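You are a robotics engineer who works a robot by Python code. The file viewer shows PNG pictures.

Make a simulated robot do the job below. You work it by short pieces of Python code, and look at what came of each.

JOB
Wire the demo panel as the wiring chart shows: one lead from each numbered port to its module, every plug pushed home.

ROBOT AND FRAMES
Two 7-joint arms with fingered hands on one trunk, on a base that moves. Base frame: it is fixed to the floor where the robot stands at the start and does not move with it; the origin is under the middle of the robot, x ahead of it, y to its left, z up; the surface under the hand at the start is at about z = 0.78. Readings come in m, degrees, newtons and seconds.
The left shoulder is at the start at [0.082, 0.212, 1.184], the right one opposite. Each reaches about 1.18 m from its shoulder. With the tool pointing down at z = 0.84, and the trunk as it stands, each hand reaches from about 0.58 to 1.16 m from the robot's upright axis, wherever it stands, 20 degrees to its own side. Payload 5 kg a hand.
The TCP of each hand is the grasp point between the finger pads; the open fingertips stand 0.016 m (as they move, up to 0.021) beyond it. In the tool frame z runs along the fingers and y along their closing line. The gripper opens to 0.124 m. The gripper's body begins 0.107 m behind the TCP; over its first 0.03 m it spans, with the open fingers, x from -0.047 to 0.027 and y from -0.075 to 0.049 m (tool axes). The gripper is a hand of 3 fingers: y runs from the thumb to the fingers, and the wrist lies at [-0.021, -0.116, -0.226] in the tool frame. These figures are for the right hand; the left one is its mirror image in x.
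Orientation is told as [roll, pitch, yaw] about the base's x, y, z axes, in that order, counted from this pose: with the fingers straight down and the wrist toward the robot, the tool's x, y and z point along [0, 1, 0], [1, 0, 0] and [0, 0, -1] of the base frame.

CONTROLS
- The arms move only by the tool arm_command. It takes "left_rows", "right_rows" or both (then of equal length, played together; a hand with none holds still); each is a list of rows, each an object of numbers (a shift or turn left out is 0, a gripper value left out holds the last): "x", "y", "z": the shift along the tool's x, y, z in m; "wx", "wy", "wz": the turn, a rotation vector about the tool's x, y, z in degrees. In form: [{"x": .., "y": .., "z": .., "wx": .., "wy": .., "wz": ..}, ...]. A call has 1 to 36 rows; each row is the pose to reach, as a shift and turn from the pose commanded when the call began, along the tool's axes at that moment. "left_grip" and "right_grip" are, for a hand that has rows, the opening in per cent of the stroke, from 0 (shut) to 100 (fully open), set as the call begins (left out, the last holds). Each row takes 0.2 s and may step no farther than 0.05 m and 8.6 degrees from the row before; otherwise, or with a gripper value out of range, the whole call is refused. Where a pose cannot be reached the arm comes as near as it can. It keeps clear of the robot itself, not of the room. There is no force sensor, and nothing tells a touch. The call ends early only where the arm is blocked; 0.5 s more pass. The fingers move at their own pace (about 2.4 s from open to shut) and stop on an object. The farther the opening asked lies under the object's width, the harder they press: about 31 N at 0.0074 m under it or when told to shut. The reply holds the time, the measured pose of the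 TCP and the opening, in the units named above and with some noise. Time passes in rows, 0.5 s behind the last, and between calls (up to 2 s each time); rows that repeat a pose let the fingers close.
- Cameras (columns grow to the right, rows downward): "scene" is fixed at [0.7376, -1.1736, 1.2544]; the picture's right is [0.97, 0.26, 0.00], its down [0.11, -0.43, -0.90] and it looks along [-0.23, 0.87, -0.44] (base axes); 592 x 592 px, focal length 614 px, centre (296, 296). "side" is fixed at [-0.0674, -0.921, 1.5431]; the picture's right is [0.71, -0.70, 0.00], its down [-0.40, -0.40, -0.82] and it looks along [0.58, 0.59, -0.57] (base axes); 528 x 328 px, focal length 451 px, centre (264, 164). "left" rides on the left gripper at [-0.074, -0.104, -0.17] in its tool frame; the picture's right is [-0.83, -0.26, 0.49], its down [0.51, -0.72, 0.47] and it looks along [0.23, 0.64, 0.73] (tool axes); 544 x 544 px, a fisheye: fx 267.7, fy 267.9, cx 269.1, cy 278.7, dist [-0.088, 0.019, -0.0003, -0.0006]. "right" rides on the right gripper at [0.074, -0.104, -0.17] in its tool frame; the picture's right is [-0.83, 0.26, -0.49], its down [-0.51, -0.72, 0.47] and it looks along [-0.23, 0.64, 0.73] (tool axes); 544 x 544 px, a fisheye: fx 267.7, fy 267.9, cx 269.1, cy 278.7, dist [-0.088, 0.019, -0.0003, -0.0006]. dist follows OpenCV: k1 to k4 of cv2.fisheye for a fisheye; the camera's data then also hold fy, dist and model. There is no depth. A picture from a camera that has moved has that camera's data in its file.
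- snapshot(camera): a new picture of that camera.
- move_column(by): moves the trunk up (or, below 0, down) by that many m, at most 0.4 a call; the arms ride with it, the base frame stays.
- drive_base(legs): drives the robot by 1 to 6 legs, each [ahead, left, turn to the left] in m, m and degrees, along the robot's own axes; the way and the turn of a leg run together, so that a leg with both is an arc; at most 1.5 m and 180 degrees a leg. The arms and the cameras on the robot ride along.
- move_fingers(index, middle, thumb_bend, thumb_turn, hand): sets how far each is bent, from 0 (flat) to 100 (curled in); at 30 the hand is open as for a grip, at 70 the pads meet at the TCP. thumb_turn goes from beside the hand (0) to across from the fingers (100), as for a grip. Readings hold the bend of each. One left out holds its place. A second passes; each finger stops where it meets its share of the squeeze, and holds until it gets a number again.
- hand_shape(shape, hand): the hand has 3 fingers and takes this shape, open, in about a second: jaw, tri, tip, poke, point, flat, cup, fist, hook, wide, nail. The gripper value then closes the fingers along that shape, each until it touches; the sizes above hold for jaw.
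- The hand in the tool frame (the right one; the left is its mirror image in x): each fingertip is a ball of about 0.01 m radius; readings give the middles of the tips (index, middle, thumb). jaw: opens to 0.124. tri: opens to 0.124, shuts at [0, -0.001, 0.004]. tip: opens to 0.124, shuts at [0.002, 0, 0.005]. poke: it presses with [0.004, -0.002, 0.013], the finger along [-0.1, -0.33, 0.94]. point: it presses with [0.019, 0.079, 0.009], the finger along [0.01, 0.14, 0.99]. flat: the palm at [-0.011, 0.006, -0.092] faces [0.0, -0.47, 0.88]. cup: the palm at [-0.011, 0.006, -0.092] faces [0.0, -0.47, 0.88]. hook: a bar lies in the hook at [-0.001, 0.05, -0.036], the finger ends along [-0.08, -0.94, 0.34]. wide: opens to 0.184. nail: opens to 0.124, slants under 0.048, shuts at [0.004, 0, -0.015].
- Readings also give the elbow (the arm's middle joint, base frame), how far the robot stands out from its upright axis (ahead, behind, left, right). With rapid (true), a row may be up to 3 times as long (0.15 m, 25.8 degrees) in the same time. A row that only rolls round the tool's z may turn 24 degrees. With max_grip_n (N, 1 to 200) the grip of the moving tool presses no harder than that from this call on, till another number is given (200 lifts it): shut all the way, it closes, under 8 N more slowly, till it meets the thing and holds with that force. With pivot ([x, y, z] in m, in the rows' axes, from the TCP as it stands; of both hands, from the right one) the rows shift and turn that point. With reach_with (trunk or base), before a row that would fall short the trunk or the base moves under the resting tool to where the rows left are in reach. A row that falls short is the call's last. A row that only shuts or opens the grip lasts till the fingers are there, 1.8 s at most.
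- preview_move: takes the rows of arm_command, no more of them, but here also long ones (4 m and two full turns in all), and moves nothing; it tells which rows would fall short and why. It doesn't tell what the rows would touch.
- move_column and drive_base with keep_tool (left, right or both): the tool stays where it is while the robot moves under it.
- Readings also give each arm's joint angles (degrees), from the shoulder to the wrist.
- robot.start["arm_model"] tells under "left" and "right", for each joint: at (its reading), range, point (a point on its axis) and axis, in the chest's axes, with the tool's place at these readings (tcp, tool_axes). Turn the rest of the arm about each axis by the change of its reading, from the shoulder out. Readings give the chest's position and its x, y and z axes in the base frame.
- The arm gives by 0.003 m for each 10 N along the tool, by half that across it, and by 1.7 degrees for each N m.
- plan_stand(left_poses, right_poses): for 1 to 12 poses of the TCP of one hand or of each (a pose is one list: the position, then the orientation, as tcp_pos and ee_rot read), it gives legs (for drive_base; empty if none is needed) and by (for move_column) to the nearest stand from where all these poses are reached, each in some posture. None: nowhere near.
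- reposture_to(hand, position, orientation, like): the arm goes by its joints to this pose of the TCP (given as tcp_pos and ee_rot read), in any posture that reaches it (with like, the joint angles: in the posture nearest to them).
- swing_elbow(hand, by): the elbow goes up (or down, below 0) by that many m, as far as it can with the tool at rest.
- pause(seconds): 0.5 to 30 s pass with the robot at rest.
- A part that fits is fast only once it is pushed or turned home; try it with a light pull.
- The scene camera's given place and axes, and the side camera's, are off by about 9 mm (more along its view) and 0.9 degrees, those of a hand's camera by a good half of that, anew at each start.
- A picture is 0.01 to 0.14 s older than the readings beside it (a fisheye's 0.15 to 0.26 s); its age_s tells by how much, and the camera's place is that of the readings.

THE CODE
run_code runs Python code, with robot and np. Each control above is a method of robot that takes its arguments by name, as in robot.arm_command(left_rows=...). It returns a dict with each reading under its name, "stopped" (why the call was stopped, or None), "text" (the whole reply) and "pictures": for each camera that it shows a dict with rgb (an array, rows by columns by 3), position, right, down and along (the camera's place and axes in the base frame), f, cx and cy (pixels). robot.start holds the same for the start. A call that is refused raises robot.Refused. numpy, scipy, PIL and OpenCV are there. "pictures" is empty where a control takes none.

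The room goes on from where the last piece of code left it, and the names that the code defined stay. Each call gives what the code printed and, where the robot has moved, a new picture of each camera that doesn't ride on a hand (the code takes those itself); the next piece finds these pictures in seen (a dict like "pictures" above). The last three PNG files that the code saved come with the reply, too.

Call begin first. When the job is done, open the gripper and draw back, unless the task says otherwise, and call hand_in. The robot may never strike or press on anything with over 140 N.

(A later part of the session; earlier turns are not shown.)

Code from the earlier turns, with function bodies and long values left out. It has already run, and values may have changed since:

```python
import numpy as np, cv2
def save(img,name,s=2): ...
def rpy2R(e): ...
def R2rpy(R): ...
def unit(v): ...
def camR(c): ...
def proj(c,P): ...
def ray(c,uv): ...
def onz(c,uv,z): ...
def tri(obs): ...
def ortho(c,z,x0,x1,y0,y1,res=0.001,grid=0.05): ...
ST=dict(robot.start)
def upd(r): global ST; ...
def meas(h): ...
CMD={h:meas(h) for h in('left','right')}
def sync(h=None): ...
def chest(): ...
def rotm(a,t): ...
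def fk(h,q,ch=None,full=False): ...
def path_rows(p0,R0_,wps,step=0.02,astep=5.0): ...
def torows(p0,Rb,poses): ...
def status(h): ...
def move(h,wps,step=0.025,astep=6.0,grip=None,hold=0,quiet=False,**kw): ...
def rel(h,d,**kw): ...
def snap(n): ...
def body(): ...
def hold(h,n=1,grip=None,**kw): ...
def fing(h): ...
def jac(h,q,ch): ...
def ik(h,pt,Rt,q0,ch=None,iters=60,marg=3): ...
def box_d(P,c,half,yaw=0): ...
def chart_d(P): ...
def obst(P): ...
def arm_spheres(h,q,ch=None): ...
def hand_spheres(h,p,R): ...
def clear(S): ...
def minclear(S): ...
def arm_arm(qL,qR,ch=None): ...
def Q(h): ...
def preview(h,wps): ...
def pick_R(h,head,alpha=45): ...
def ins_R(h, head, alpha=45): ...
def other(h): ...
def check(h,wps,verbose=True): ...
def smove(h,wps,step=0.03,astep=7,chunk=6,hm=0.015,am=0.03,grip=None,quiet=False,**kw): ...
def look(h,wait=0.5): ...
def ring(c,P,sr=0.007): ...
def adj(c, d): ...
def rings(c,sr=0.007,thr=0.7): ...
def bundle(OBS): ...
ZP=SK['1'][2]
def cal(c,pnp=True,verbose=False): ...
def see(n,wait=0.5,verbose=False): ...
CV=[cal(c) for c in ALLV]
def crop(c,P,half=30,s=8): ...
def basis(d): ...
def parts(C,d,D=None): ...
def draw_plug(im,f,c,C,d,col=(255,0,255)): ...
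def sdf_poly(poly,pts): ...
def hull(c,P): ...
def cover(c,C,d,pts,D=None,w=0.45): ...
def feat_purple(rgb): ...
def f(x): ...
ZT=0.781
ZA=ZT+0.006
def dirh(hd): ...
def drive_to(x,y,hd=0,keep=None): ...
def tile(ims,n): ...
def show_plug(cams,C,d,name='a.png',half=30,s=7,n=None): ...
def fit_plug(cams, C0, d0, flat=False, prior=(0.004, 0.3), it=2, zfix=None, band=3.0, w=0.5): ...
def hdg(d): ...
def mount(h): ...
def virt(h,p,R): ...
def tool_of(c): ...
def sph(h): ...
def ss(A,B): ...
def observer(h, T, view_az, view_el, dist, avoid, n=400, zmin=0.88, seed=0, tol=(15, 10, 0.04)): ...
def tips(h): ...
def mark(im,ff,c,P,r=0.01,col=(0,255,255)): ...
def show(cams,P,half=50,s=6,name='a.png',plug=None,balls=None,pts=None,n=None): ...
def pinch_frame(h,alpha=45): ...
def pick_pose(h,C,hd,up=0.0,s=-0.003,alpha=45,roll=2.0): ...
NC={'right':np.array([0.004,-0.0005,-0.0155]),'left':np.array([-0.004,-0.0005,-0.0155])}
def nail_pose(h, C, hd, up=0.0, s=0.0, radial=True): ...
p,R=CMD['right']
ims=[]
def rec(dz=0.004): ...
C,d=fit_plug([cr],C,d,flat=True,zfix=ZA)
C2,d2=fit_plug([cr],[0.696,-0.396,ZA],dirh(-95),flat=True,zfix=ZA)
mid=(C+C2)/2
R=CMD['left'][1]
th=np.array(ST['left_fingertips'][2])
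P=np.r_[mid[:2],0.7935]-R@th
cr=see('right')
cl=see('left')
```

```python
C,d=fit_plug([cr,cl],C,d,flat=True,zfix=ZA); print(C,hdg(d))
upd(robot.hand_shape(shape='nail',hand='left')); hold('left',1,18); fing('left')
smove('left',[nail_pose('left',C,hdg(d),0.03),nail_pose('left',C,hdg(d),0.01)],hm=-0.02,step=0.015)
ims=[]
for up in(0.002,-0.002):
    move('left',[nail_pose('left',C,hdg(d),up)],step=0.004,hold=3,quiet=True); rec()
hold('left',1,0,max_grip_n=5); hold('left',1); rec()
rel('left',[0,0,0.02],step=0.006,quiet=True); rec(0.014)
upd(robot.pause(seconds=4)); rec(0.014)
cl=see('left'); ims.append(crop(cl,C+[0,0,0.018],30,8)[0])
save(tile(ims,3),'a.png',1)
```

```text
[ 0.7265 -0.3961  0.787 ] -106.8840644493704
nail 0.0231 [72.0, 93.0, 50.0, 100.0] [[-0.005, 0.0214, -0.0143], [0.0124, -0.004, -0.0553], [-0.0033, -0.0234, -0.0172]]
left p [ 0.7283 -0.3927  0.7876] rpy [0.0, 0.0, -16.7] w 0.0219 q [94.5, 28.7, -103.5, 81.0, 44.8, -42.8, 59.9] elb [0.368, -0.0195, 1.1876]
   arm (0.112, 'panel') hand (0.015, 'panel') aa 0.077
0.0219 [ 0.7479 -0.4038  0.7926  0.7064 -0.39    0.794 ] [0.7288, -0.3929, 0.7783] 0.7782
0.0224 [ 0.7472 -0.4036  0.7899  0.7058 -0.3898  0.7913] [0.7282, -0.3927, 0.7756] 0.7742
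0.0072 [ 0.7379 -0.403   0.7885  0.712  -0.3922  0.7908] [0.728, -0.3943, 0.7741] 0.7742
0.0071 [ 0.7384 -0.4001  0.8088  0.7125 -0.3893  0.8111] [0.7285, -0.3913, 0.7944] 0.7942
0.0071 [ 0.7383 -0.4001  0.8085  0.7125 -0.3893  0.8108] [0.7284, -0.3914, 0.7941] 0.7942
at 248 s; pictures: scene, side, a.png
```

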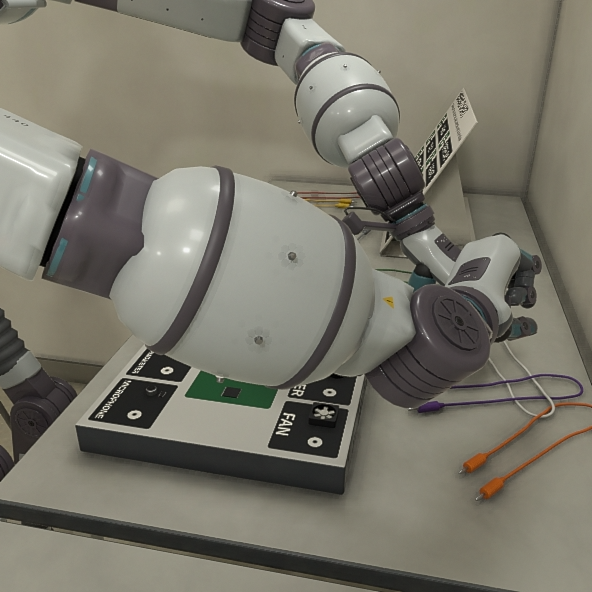

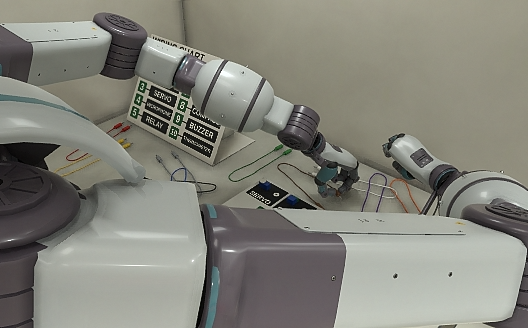

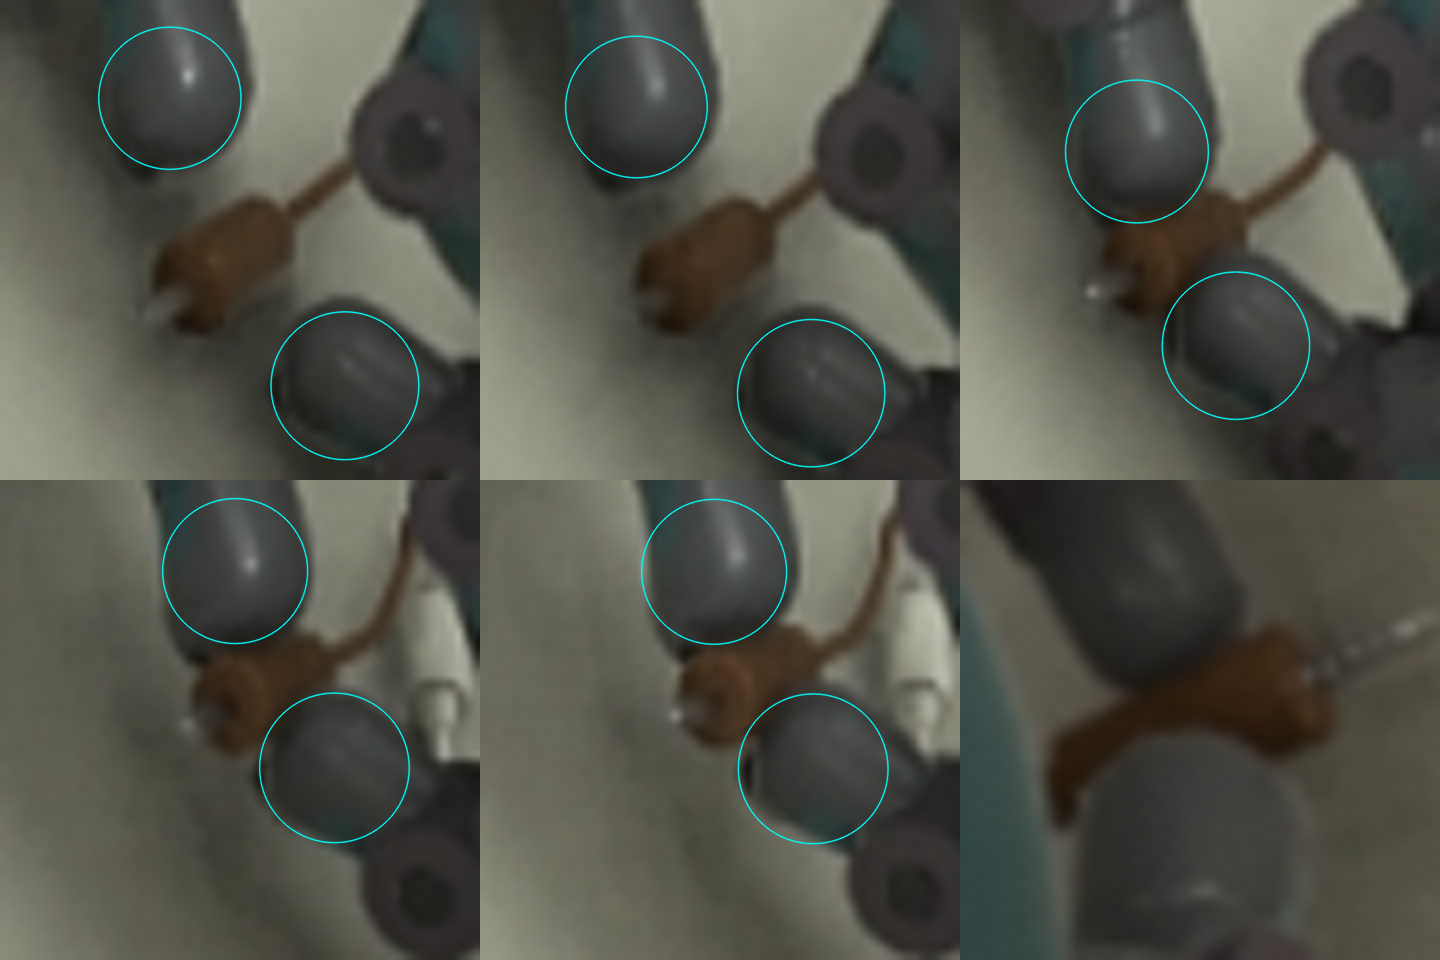

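```python
ims=[]
def inhand(h,cams,C,d):
    p,R=tool_of([c for c in cams if c['name']==h][0]); return R.T@(C-p),R.T@d
Cg=C+[0,0,0.02]; dg=d
for F in (5,12,30):
    hold('left',1,0,max_grip_n=F); hold('left',5)
    cr=see('right'); cl=see('left',0)
    Cg,dg=fit_plug([cr,cl],Cg,dg); print(F,ST['left_width'],Cg,dg,inhand('left',[cl],Cg,dg)); fing('left')
    for c in (cr,cl):
        im,ff,_=crop(c,Cg,30,7); draw_plug(im,ff,c,Cg,dg,(255,255,0)); ims.append(im)
save(tile(ims[0::2]+ims[1::2],3),'a.png',1)
```

```text
5 0.0047 [ 0.7253 -0.3961  0.8069] [-0.431  -0.8815  0.1929] (array([-0.0049, -0.0018, -0.0123]), array([-0.9686, -0.1581, -0.1917]))
nail 0.0047 [75.0, 99.0, 50.0, 100.0] [[-0.0068, 0.0114, -0.0136], [0.0134, -0.0034, -0.0683], [-0.0026, -0.0164, -0.0157]]
12 0.0045 [ 0.7255 -0.397   0.8076] [-0.4481 -0.8771  0.1729] (array([-0.0057, -0.0013, -0.0131]), array([-0.9693, -0.1758, -0.1718]))
nail 0.0045 [75.0, 100.0, 50.0, 100.0] [[-0.0075, 0.011, -0.0153], [0.0136, -0.0022, -0.0699], [-0.003, -0.0146, -0.0162]]
30 0.0035 [ 0.7262 -0.3961  0.8074] [-0.4303 -0.8825  0.1899] (array([-0.0047, -0.001 , -0.0129]), array([-0.9694, -0.1572, -0.1888]))
nail 0.0035 [75.0, 100.0, 50.0, 100.0] [[-0.0077, 0.0102, -0.0154], [0.0136, -0.0022, -0.0699], [-0.0019, -0.0132, -0.0171]]
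at 255 s; pictures: scene, side, a.png
```

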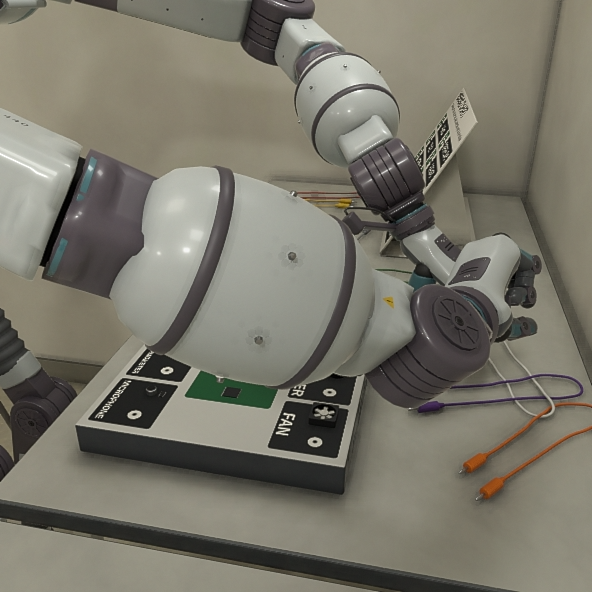

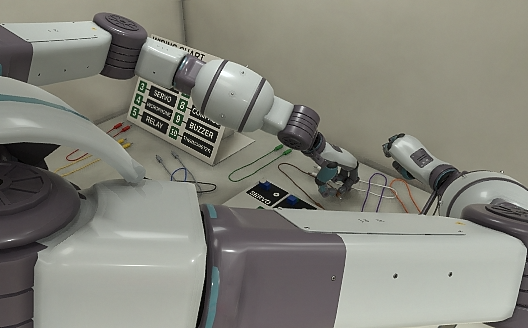

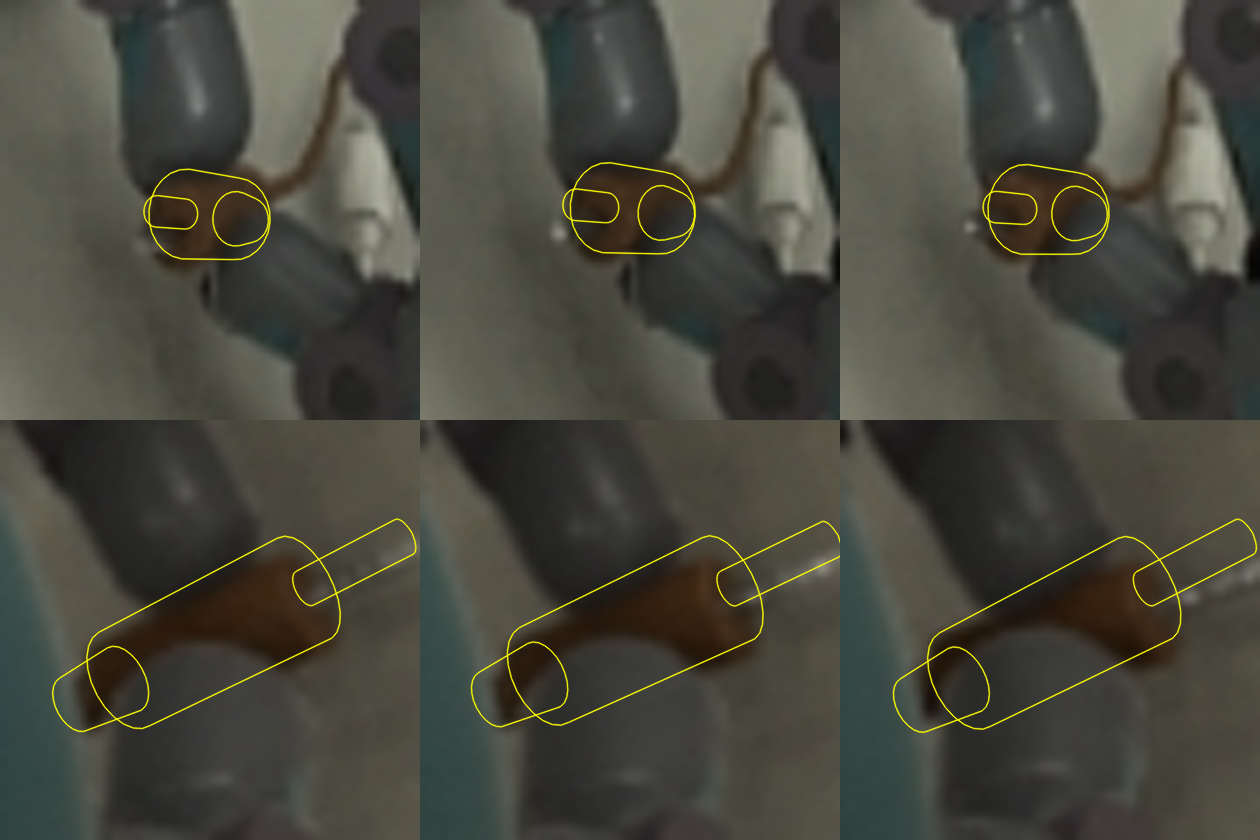

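```python
c=CV[1]
# far edge and corners of the panel from calibrated views
for i in (1,12): 
    pass
save(np.vstack([ortho(CV[i],ZP,0.6,0.68,-0.72,-0.2,res=0.0004,grid=0.02) for i in (0,12,3)]),'b.png',1)
hold('left',1,0,max_grip_n=8)
p,R=CMD['left']
Ri=ins_R('left',3,45)
smove('left',[(p+[0,0,0.05],R),(np.array([0.68,-0.46,0.87])-Ri@NC['left'],Ri)],step=0.02,astep=5)
cr=see('right'); cl=see('left',0); save(np.hstack([cl['rgb'],cr['rgb']]),'a.png',1.5); fing('left')
```

```text
left p [ 0.6942 -0.4611  0.8617] rpy [45.1, -0.1, -86.8] w 0.003 q [104.7, 30.3, -117.5, 96.2, 11.4, -22.4, 24.9] elb [0.3775, -0.0071, 1.2544]
   arm (0.136, 'panel') hand (0.026, 'panel') aa 0.074
nail 0.003 [75.0, 100.0, 50.0, 100.0] [[-0.0062, 0.0101, -0.0136], [0.0129, -0.0014, -0.0714], [-0.0035, -0.0154, -0.016]]
at 262 s; pictures: scene, side, b.png, a.png
```

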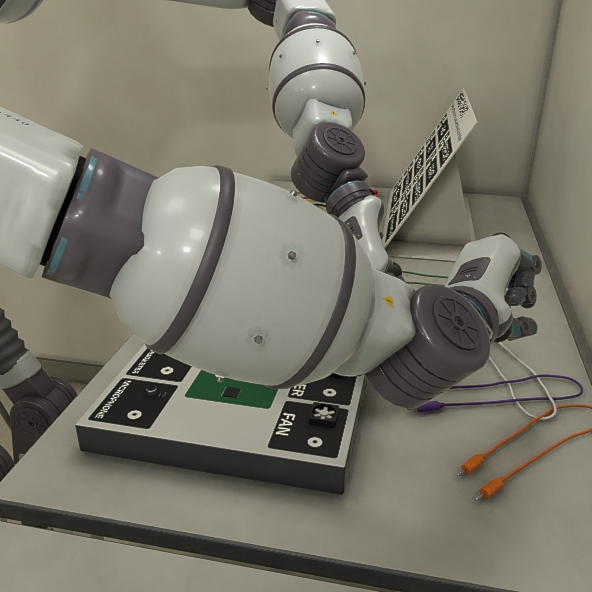

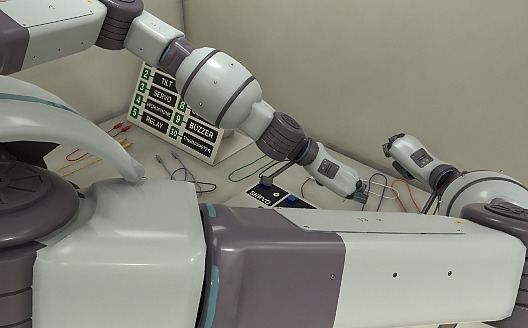

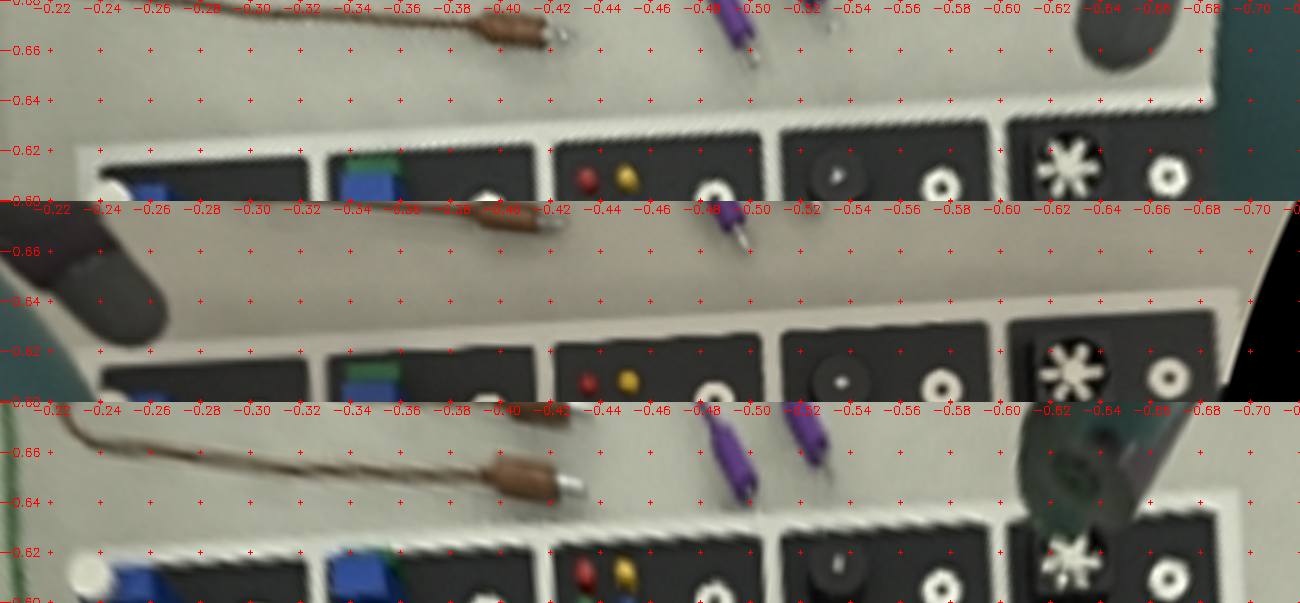

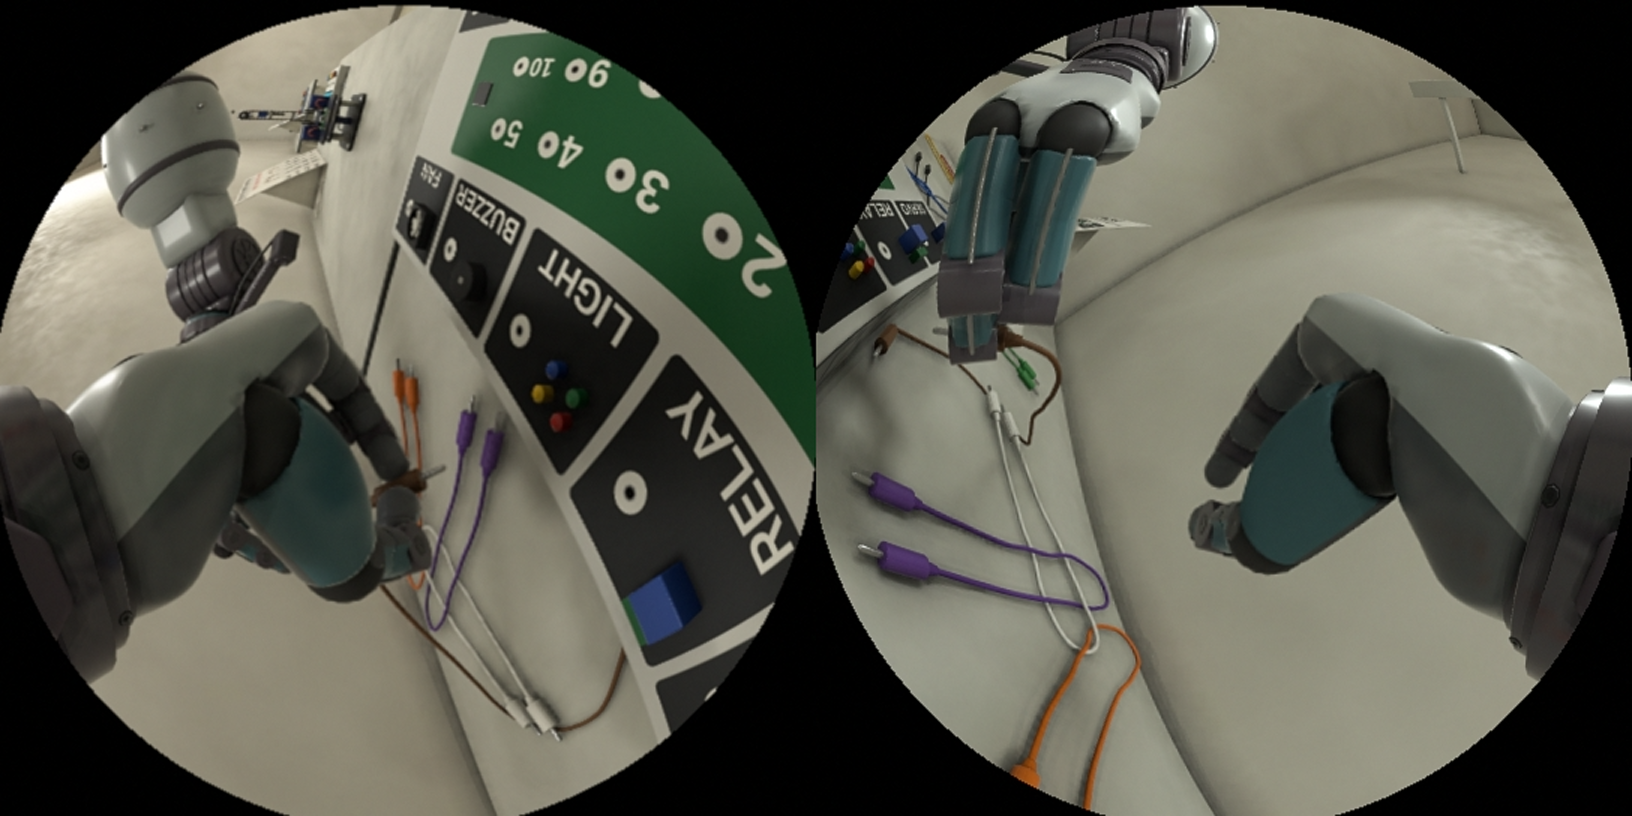

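```python
def pin_at(h,P,R,pc): return (np.array(P,float)-R@pc,R)
hold('left',1,0,max_grip_n=5)
NCh=np.array([-0.005,-0.002,-0.0135])
ims=[];ims2=[]
def rec2(P):
    global cl,cr
    cl=see('left',0.5); cr=see('right',0); fing('left')
    ims.append(crop(cl,P,40,5)[0]); ims2.append(crop(cr,P,40,5)[0])
for P in ([0.664,-0.46,0.8325],[0.650,-0.46,0.835],[0.642,-0.46,0.838],[0.636,-0.46,0.839]):
    move('left',[pin_at('left',P,Ri,NCh)],step=0.004 if P[0]<0.66 else 0.01,quiet=True); rec2(P)
save(tile(ims+ims2,4),'a.png',1)
```

```text
nail 0.0041 [75.0, 100.0, 50.0, 100.0] [[-0.0064, 0.0113, -0.0145], [0.0127, -0.0026, -0.0699], [-0.0035, -0.0154, -0.016]]
nail 0.0042 [75.0, 100.0, 50.0, 100.0] [[-0.0064, 0.0113, -0.0145], [0.0127, -0.0026, -0.0699], [-0.0033, -0.015, -0.0156]]
nail 0.0038 [75.0, 100.0, 50.0, 100.0] [[-0.0064, 0.0113, -0.0145], [0.0127, -0.0026, -0.0699], [-0.0026, -0.0144, -0.016]]
nail 0.0038 [75.0, 100.0, 50.0, 100.0] [[-0.0064, 0.0113, -0.0145], [0.0127, -0.0026, -0.0699], [-0.002, -0.0151, -0.0163]]
at 269 s; pictures: scene, side, a.png
```

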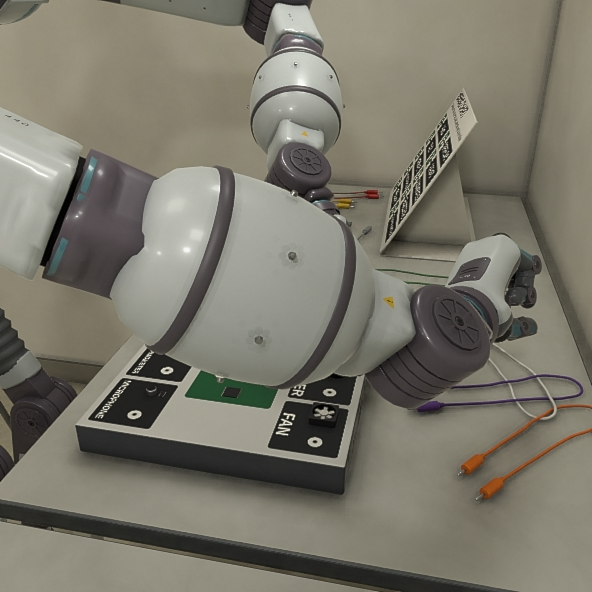

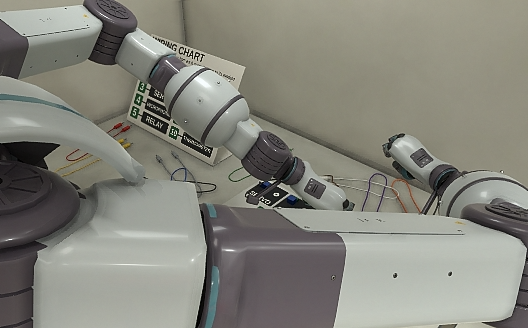

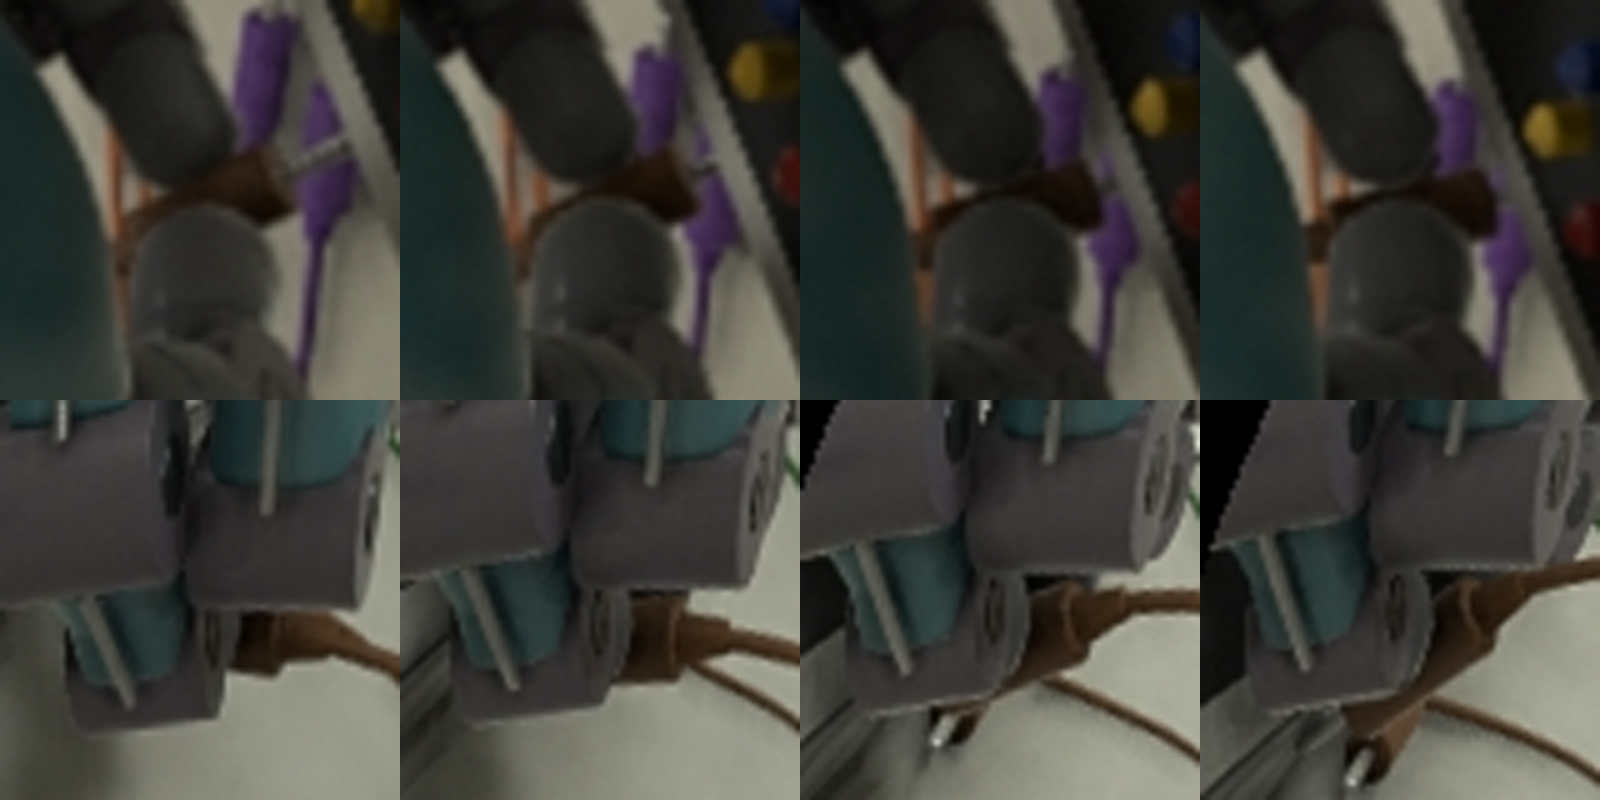

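```python
hold('left',1,0,max_grip_n=20); hold('left',3)
ims=[];ims2=[]
rec2([0.636,-0.46,0.839])
P=[0.64,-0.46,0.87]
move('left',[pin_at('left',P,Ri,NCh)],step=0.01,quiet=True); rec2(P)
upd(robot.pause(seconds=6)); rec2(P)
save(tile(ims+ims2,3),'a.png',1.3)
```

```text
nail 0.0012 [75.0, 100.0, 51.0, 100.0] [[-0.0108, 0.0099, -0.0139], [0.0132, -0.0024, -0.0713], [-0.0016, -0.0143, -0.0161]]
nail 0.0 [76.0, 100.0, 54.0, 100.0] [[-0.0077, 0.005, -0.0164], [0.0132, -0.0024, -0.0713], [-0.0014, -0.0082, -0.0181]]
nail 0.0 [76.0, 100.0, 54.0, 100.0] [[-0.0077, 0.005, -0.0164], [0.0132, -0.0024, -0.0713], [-0.0014, -0.0082, -0.0181]]
at 280 s; pictures: scene, side, a.png
```

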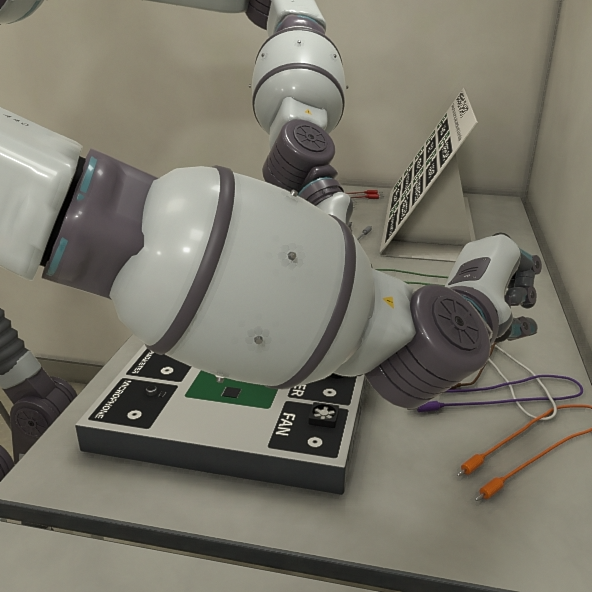

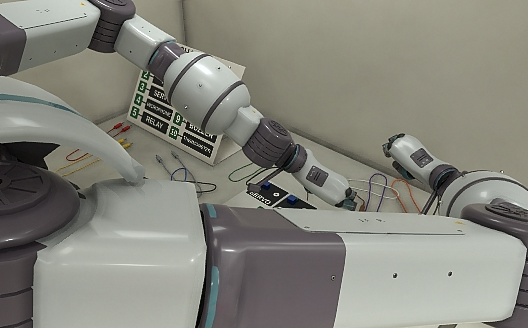

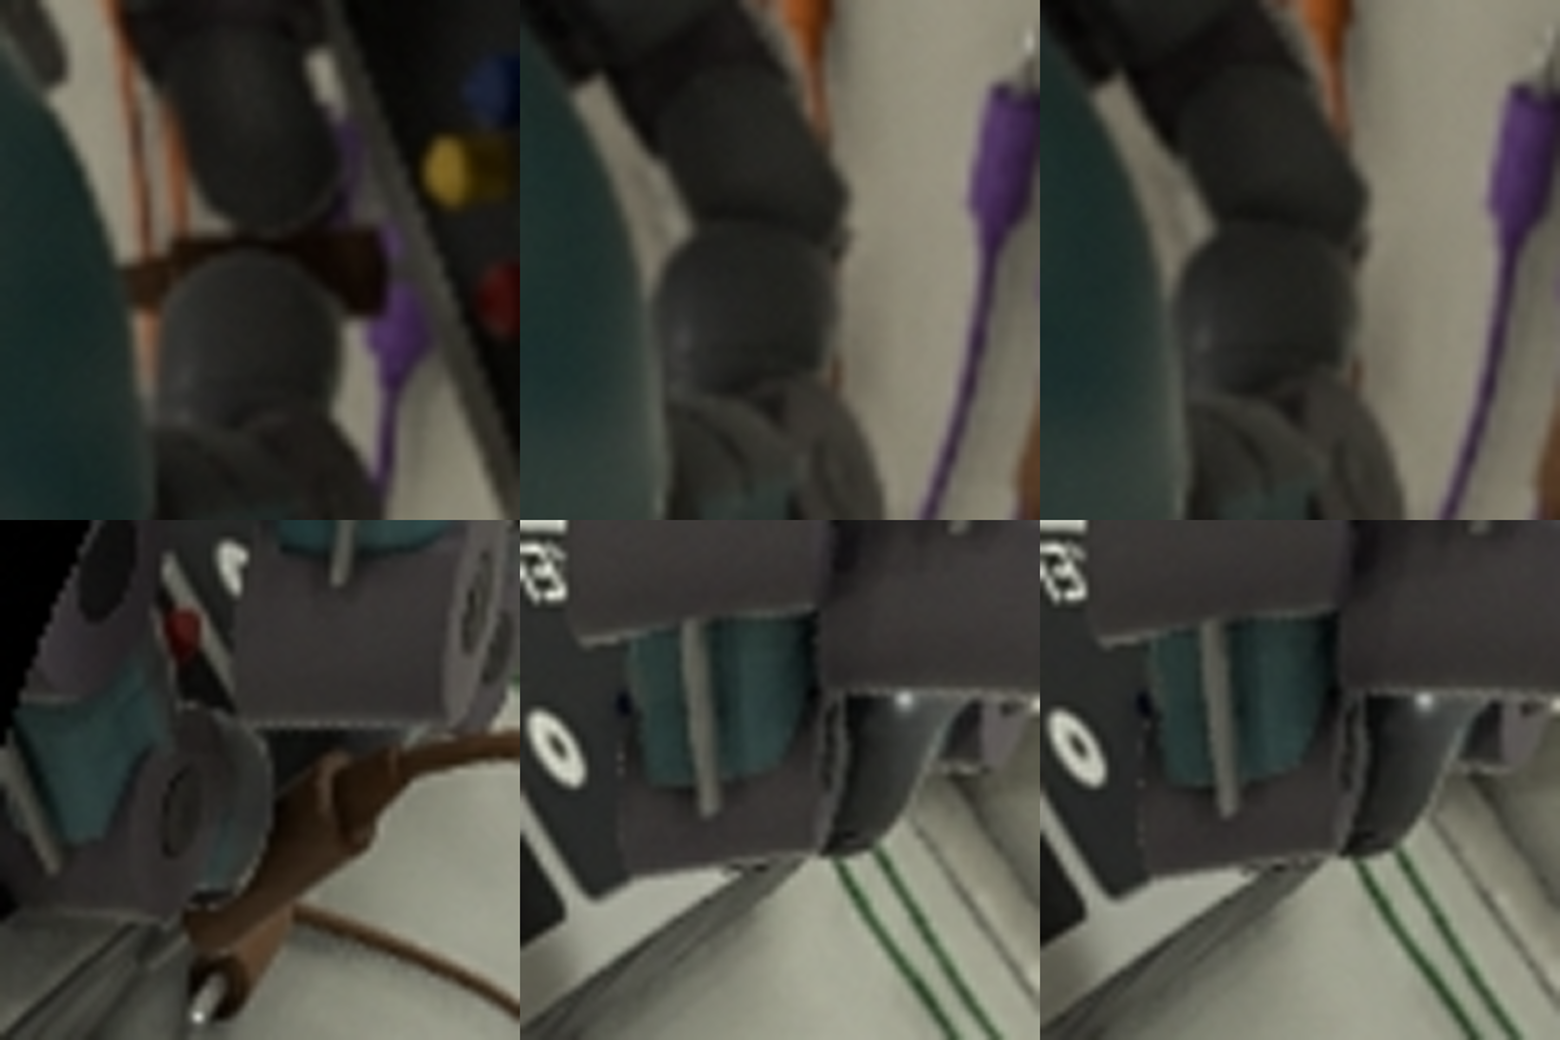

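```python
hold('left',1,18,max_grip_n=5)
p,R=CMD['right']; smove('right',[(p+[-0.05,-0.08,0.08],R),([0.6,-0.8,1.1],rpy2R([0,0,0]))])
smove('left',[(CMD['left'][0]+[0,0,0.06],Ri),([0.7,-0.27,0.98],rpy2R([0,10,0]))])
cl=see('left'); cs=see('scene',0)
save(ortho(cl,ZA,0.55,0.95,-0.7,-0.1,res=0.0005),'a.png',1)
```

```text
right p [ 0.5983 -0.8006  1.0989] rpy [0.2, 0.2, 0.0] w 0.0124 q [136.8, 69.7, -120.4, 113.6, 68.2, -55.7, 51.4] elb [0.1287, -1.0814, 1.3819]
   arm (0.229, 'mini') hand (0.275, 'wall') aa 0.323
left p [ 0.6987 -0.2698  0.9799] rpy [-0.1, 10.0, 0.2] w 0.0216 q [113.3, 41.3, -105.8, 93.8, 67.8, -61.3, 61.3] elb [0.3351, 0.0668, 1.3244]
   arm (0.224, 'chart') hand (0.146, 'wall') aa 0.363
at 292 s; pictures: scene, side, a.png
```

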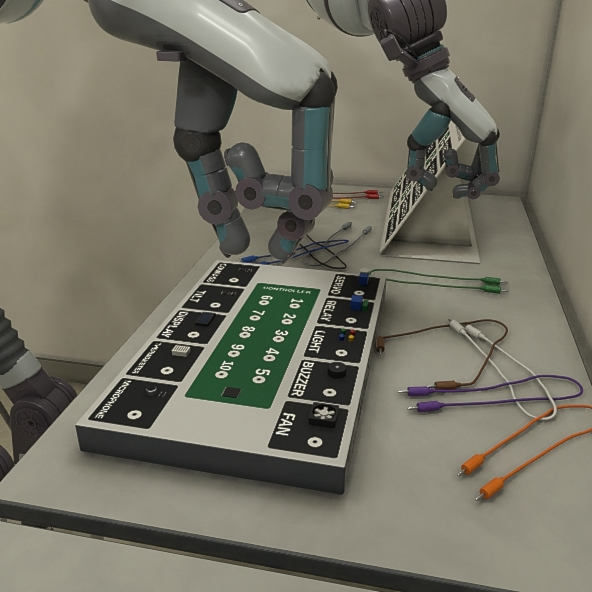

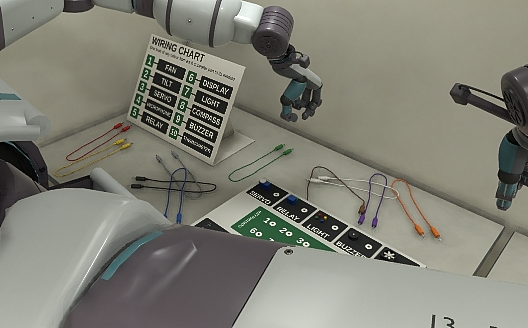

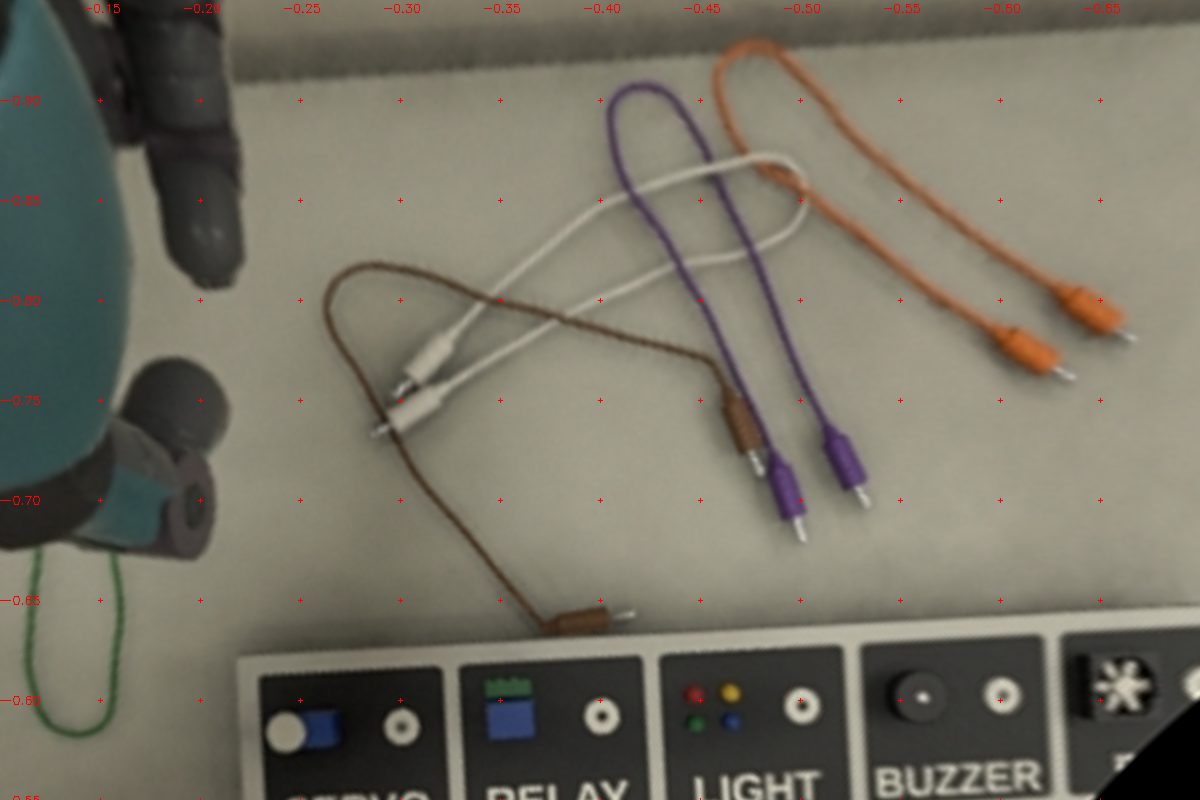

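```python
drive_to(-0.05,-0.45)
smove('left',[([0.62,-0.2,1.12],rpy2R([0,0,0]))])
smove('right',[([0.78,-0.66,0.98],rpy2R([0,0,0])),([0.82,-0.62,0.88],rpy2R([0,10,0]))])
cr=see('right'); cs=see('scene',0)
save(ortho(cr,ZT+0.003,0.66,0.95,-0.72,-0.26,res=0.0003),'a.png',1)
show([cs,cr],[0.86,-0.47,0.785],60,7,'b.png')
```

```text
base [-0.0505, -0.4497, -0.0] None
left p [ 0.6203 -0.2019  1.1203] rpy [-0.2, -0.1, 0.1] w 0.0216 q [123.9, 63.7, -102.2, 122.6, 62.2, -69.0, 65.6] elb [0.2443, 0.1735, 1.3644]
   arm (0.19, 'lwall') hand (0.176, 'chart') aa 0.414
right p [ 0.8196 -0.6203  0.8822] rpy [0.1, 10.0, 0.3] w 0.0124 q [112.3, 31.4, -119.0, 76.6, 74.2, -45.9, 56.9] elb [0.4256, -0.8858, 1.3157]
   arm (0.143, 'wall') hand (0.04, 'wall') aa 0.316
at 300 s; pictures: scene, side, a.png, b.png
```

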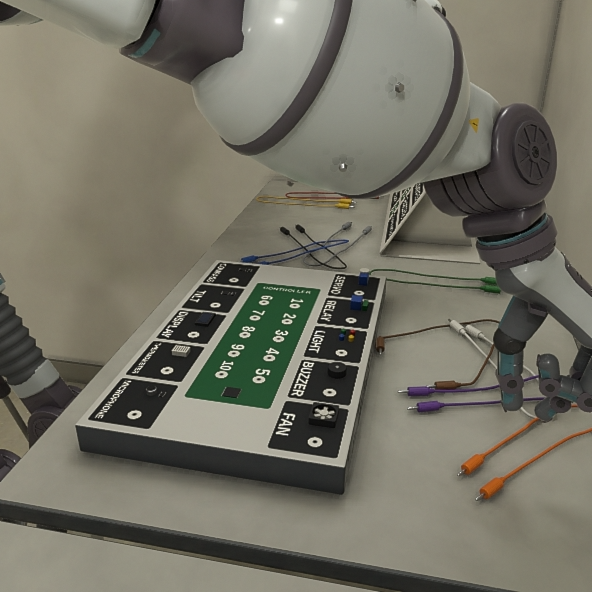

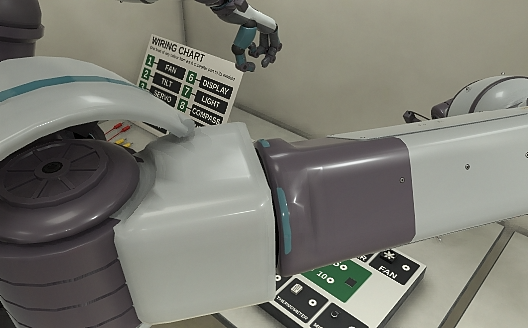

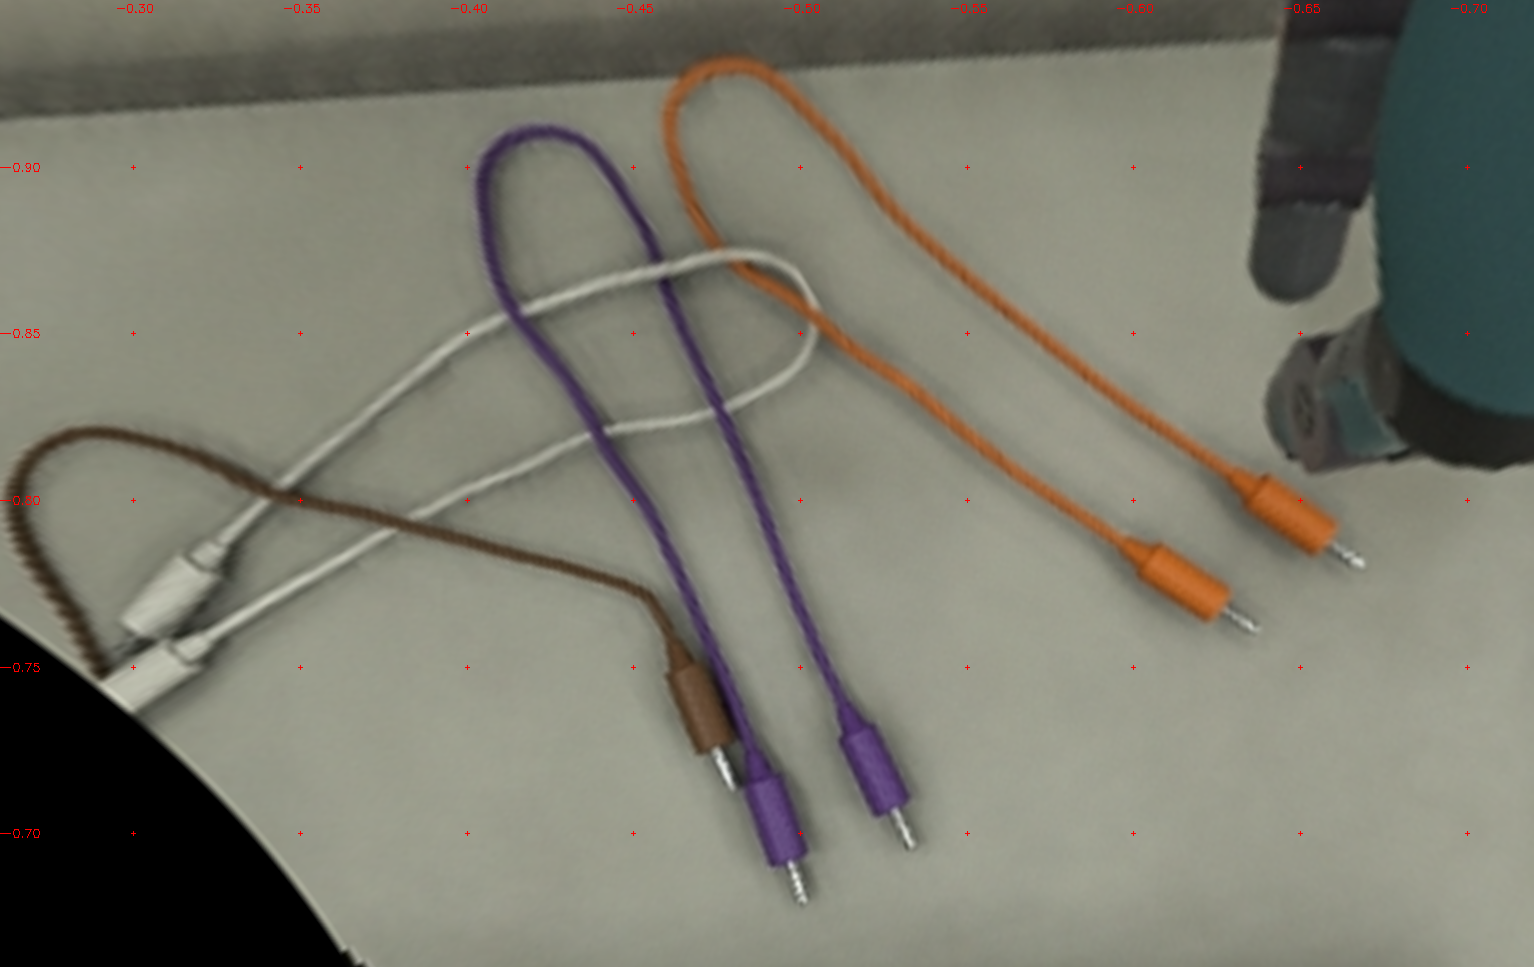

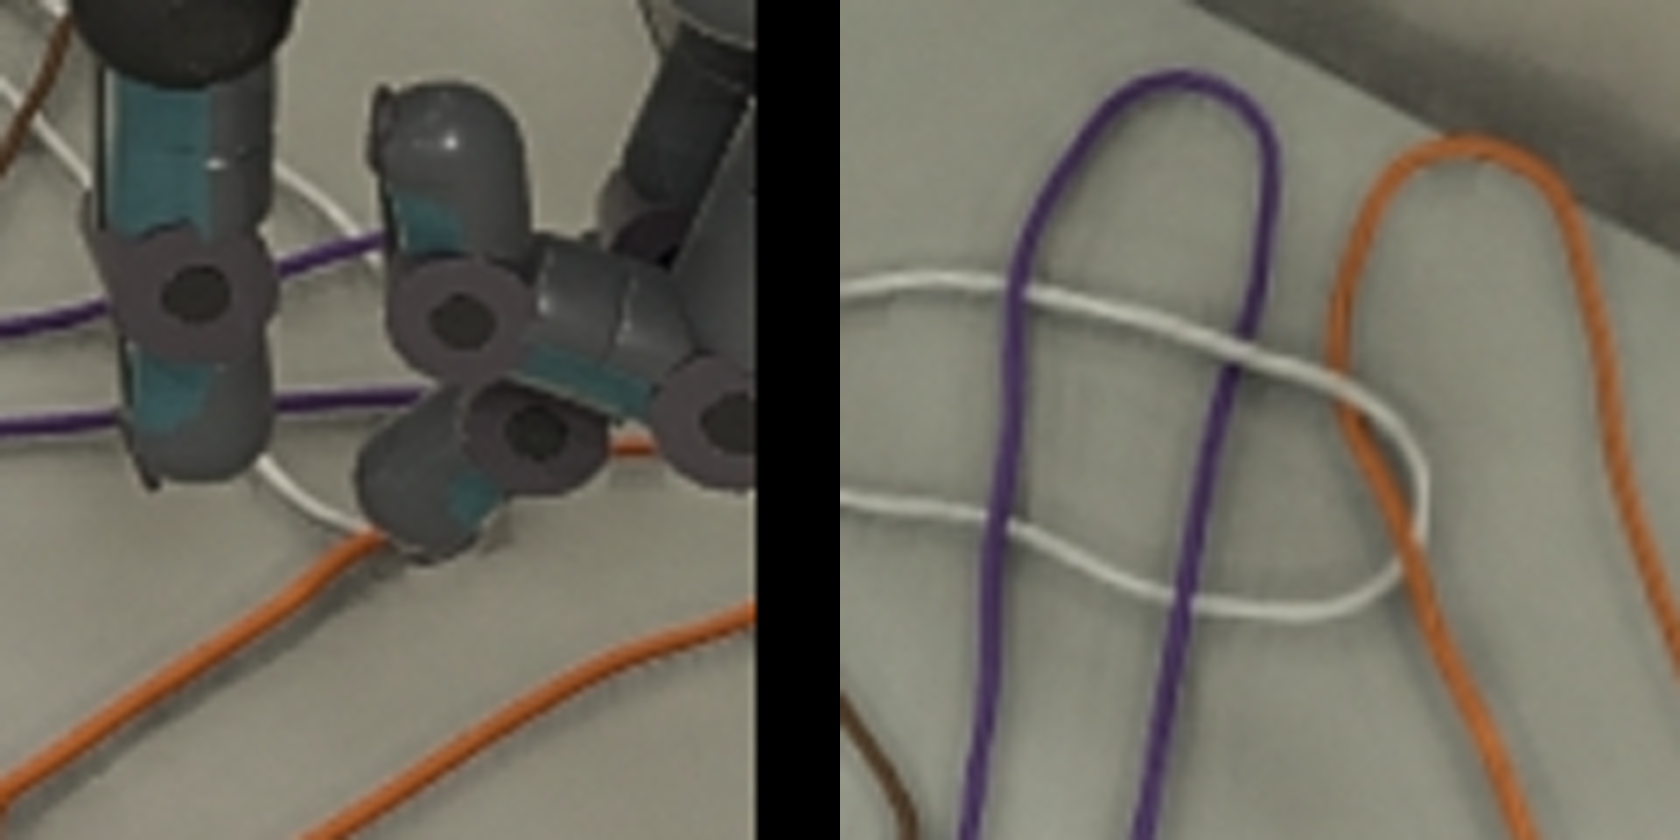

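```python
ZA=0.7866
def up_R(h,yhead):
    y=dirh(yhead); z=np.array([0,0,-1.]); return np.array([np.cross(y,z),y,z]).T
def push(h,P0,P1,R,finger=0,z=0.7925,hover=0.04,step=0.005,back=0.004):
    t=np.array(ST[h+'_fingertips'][finger]); A=np.r_[P0[:2],z]-R@t; B=np.r_[P1[:2],z]-R@t; Z=np.array([0,0,1.]); u=unit(B-A)
    if not smove(h,[(A+Z*hover,R)],hm=0.0): return False
    return move(h,[(A+Z*0.012,R)],step=0.012,quiet=True) and move(h,[(A,R),(B,R),(B-u*back,R),(B-u*back+Z*0.012,R)],step=step,quiet=True) and move(h,[(B-u*back+Z*hover,R)],step=0.015,quiet=True)
O1,d1=fit_plug([cr,cs],[0.775,-0.615,ZA],dirh(-125),flat=True,zfix=ZA); O2,d2=fit_plug([cr,cs],[0.795,-0.648,ZA],dirh(-125),flat=True,zfix=ZA)
print(O1,hdg(d1),O2,hdg(d2))
hold('right',1,30,max_grip_n=200)
yh=hdg(d1)+90; mid=(O1+O2)/2-d1*0.002
print(push('right',mid,mid+dirh(yh)*0.027,up_R('right',yh)))
smove('right',[([0.80,-0.70,0.88],up_R('right',yh+15))])
cr=see('right'); cs=see('scene',0)
save(ortho(cr,ZA,0.66,0.9,-0.76,-0.44,res=0.0004),'a.png',1)
```

```text
[ 0.775  -0.6135  0.7866] -122.6919361892239 [ 0.7951 -0.6452  0.7866] -124.78605580087782
right p [ 0.7618 -0.6108  0.839 ] rpy [0.0, -0.3, -32.7] w 0.033 q [110.3, 29.9, -121.7, 90.0, 49.1, -66.8, 112.1] elb [0.4276, -0.8734, 1.2932]
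   arm (0.166, 'panel') hand (0.06, 'panel') aa 0.281
True
right p [ 0.7977 -0.7001  0.8816] rpy [0.1, 0.0, -17.8] w 0.0333 q [114.7, 38.8, -123.4, 88.2, 51.4, -51.2, 90.2] elb [0.3894, -0.9383, 1.3255]
   arm (0.207, 'wall') hand (0.075, 'wall') aa 0.364
at 314 s; pictures: scene, side, a.png
```

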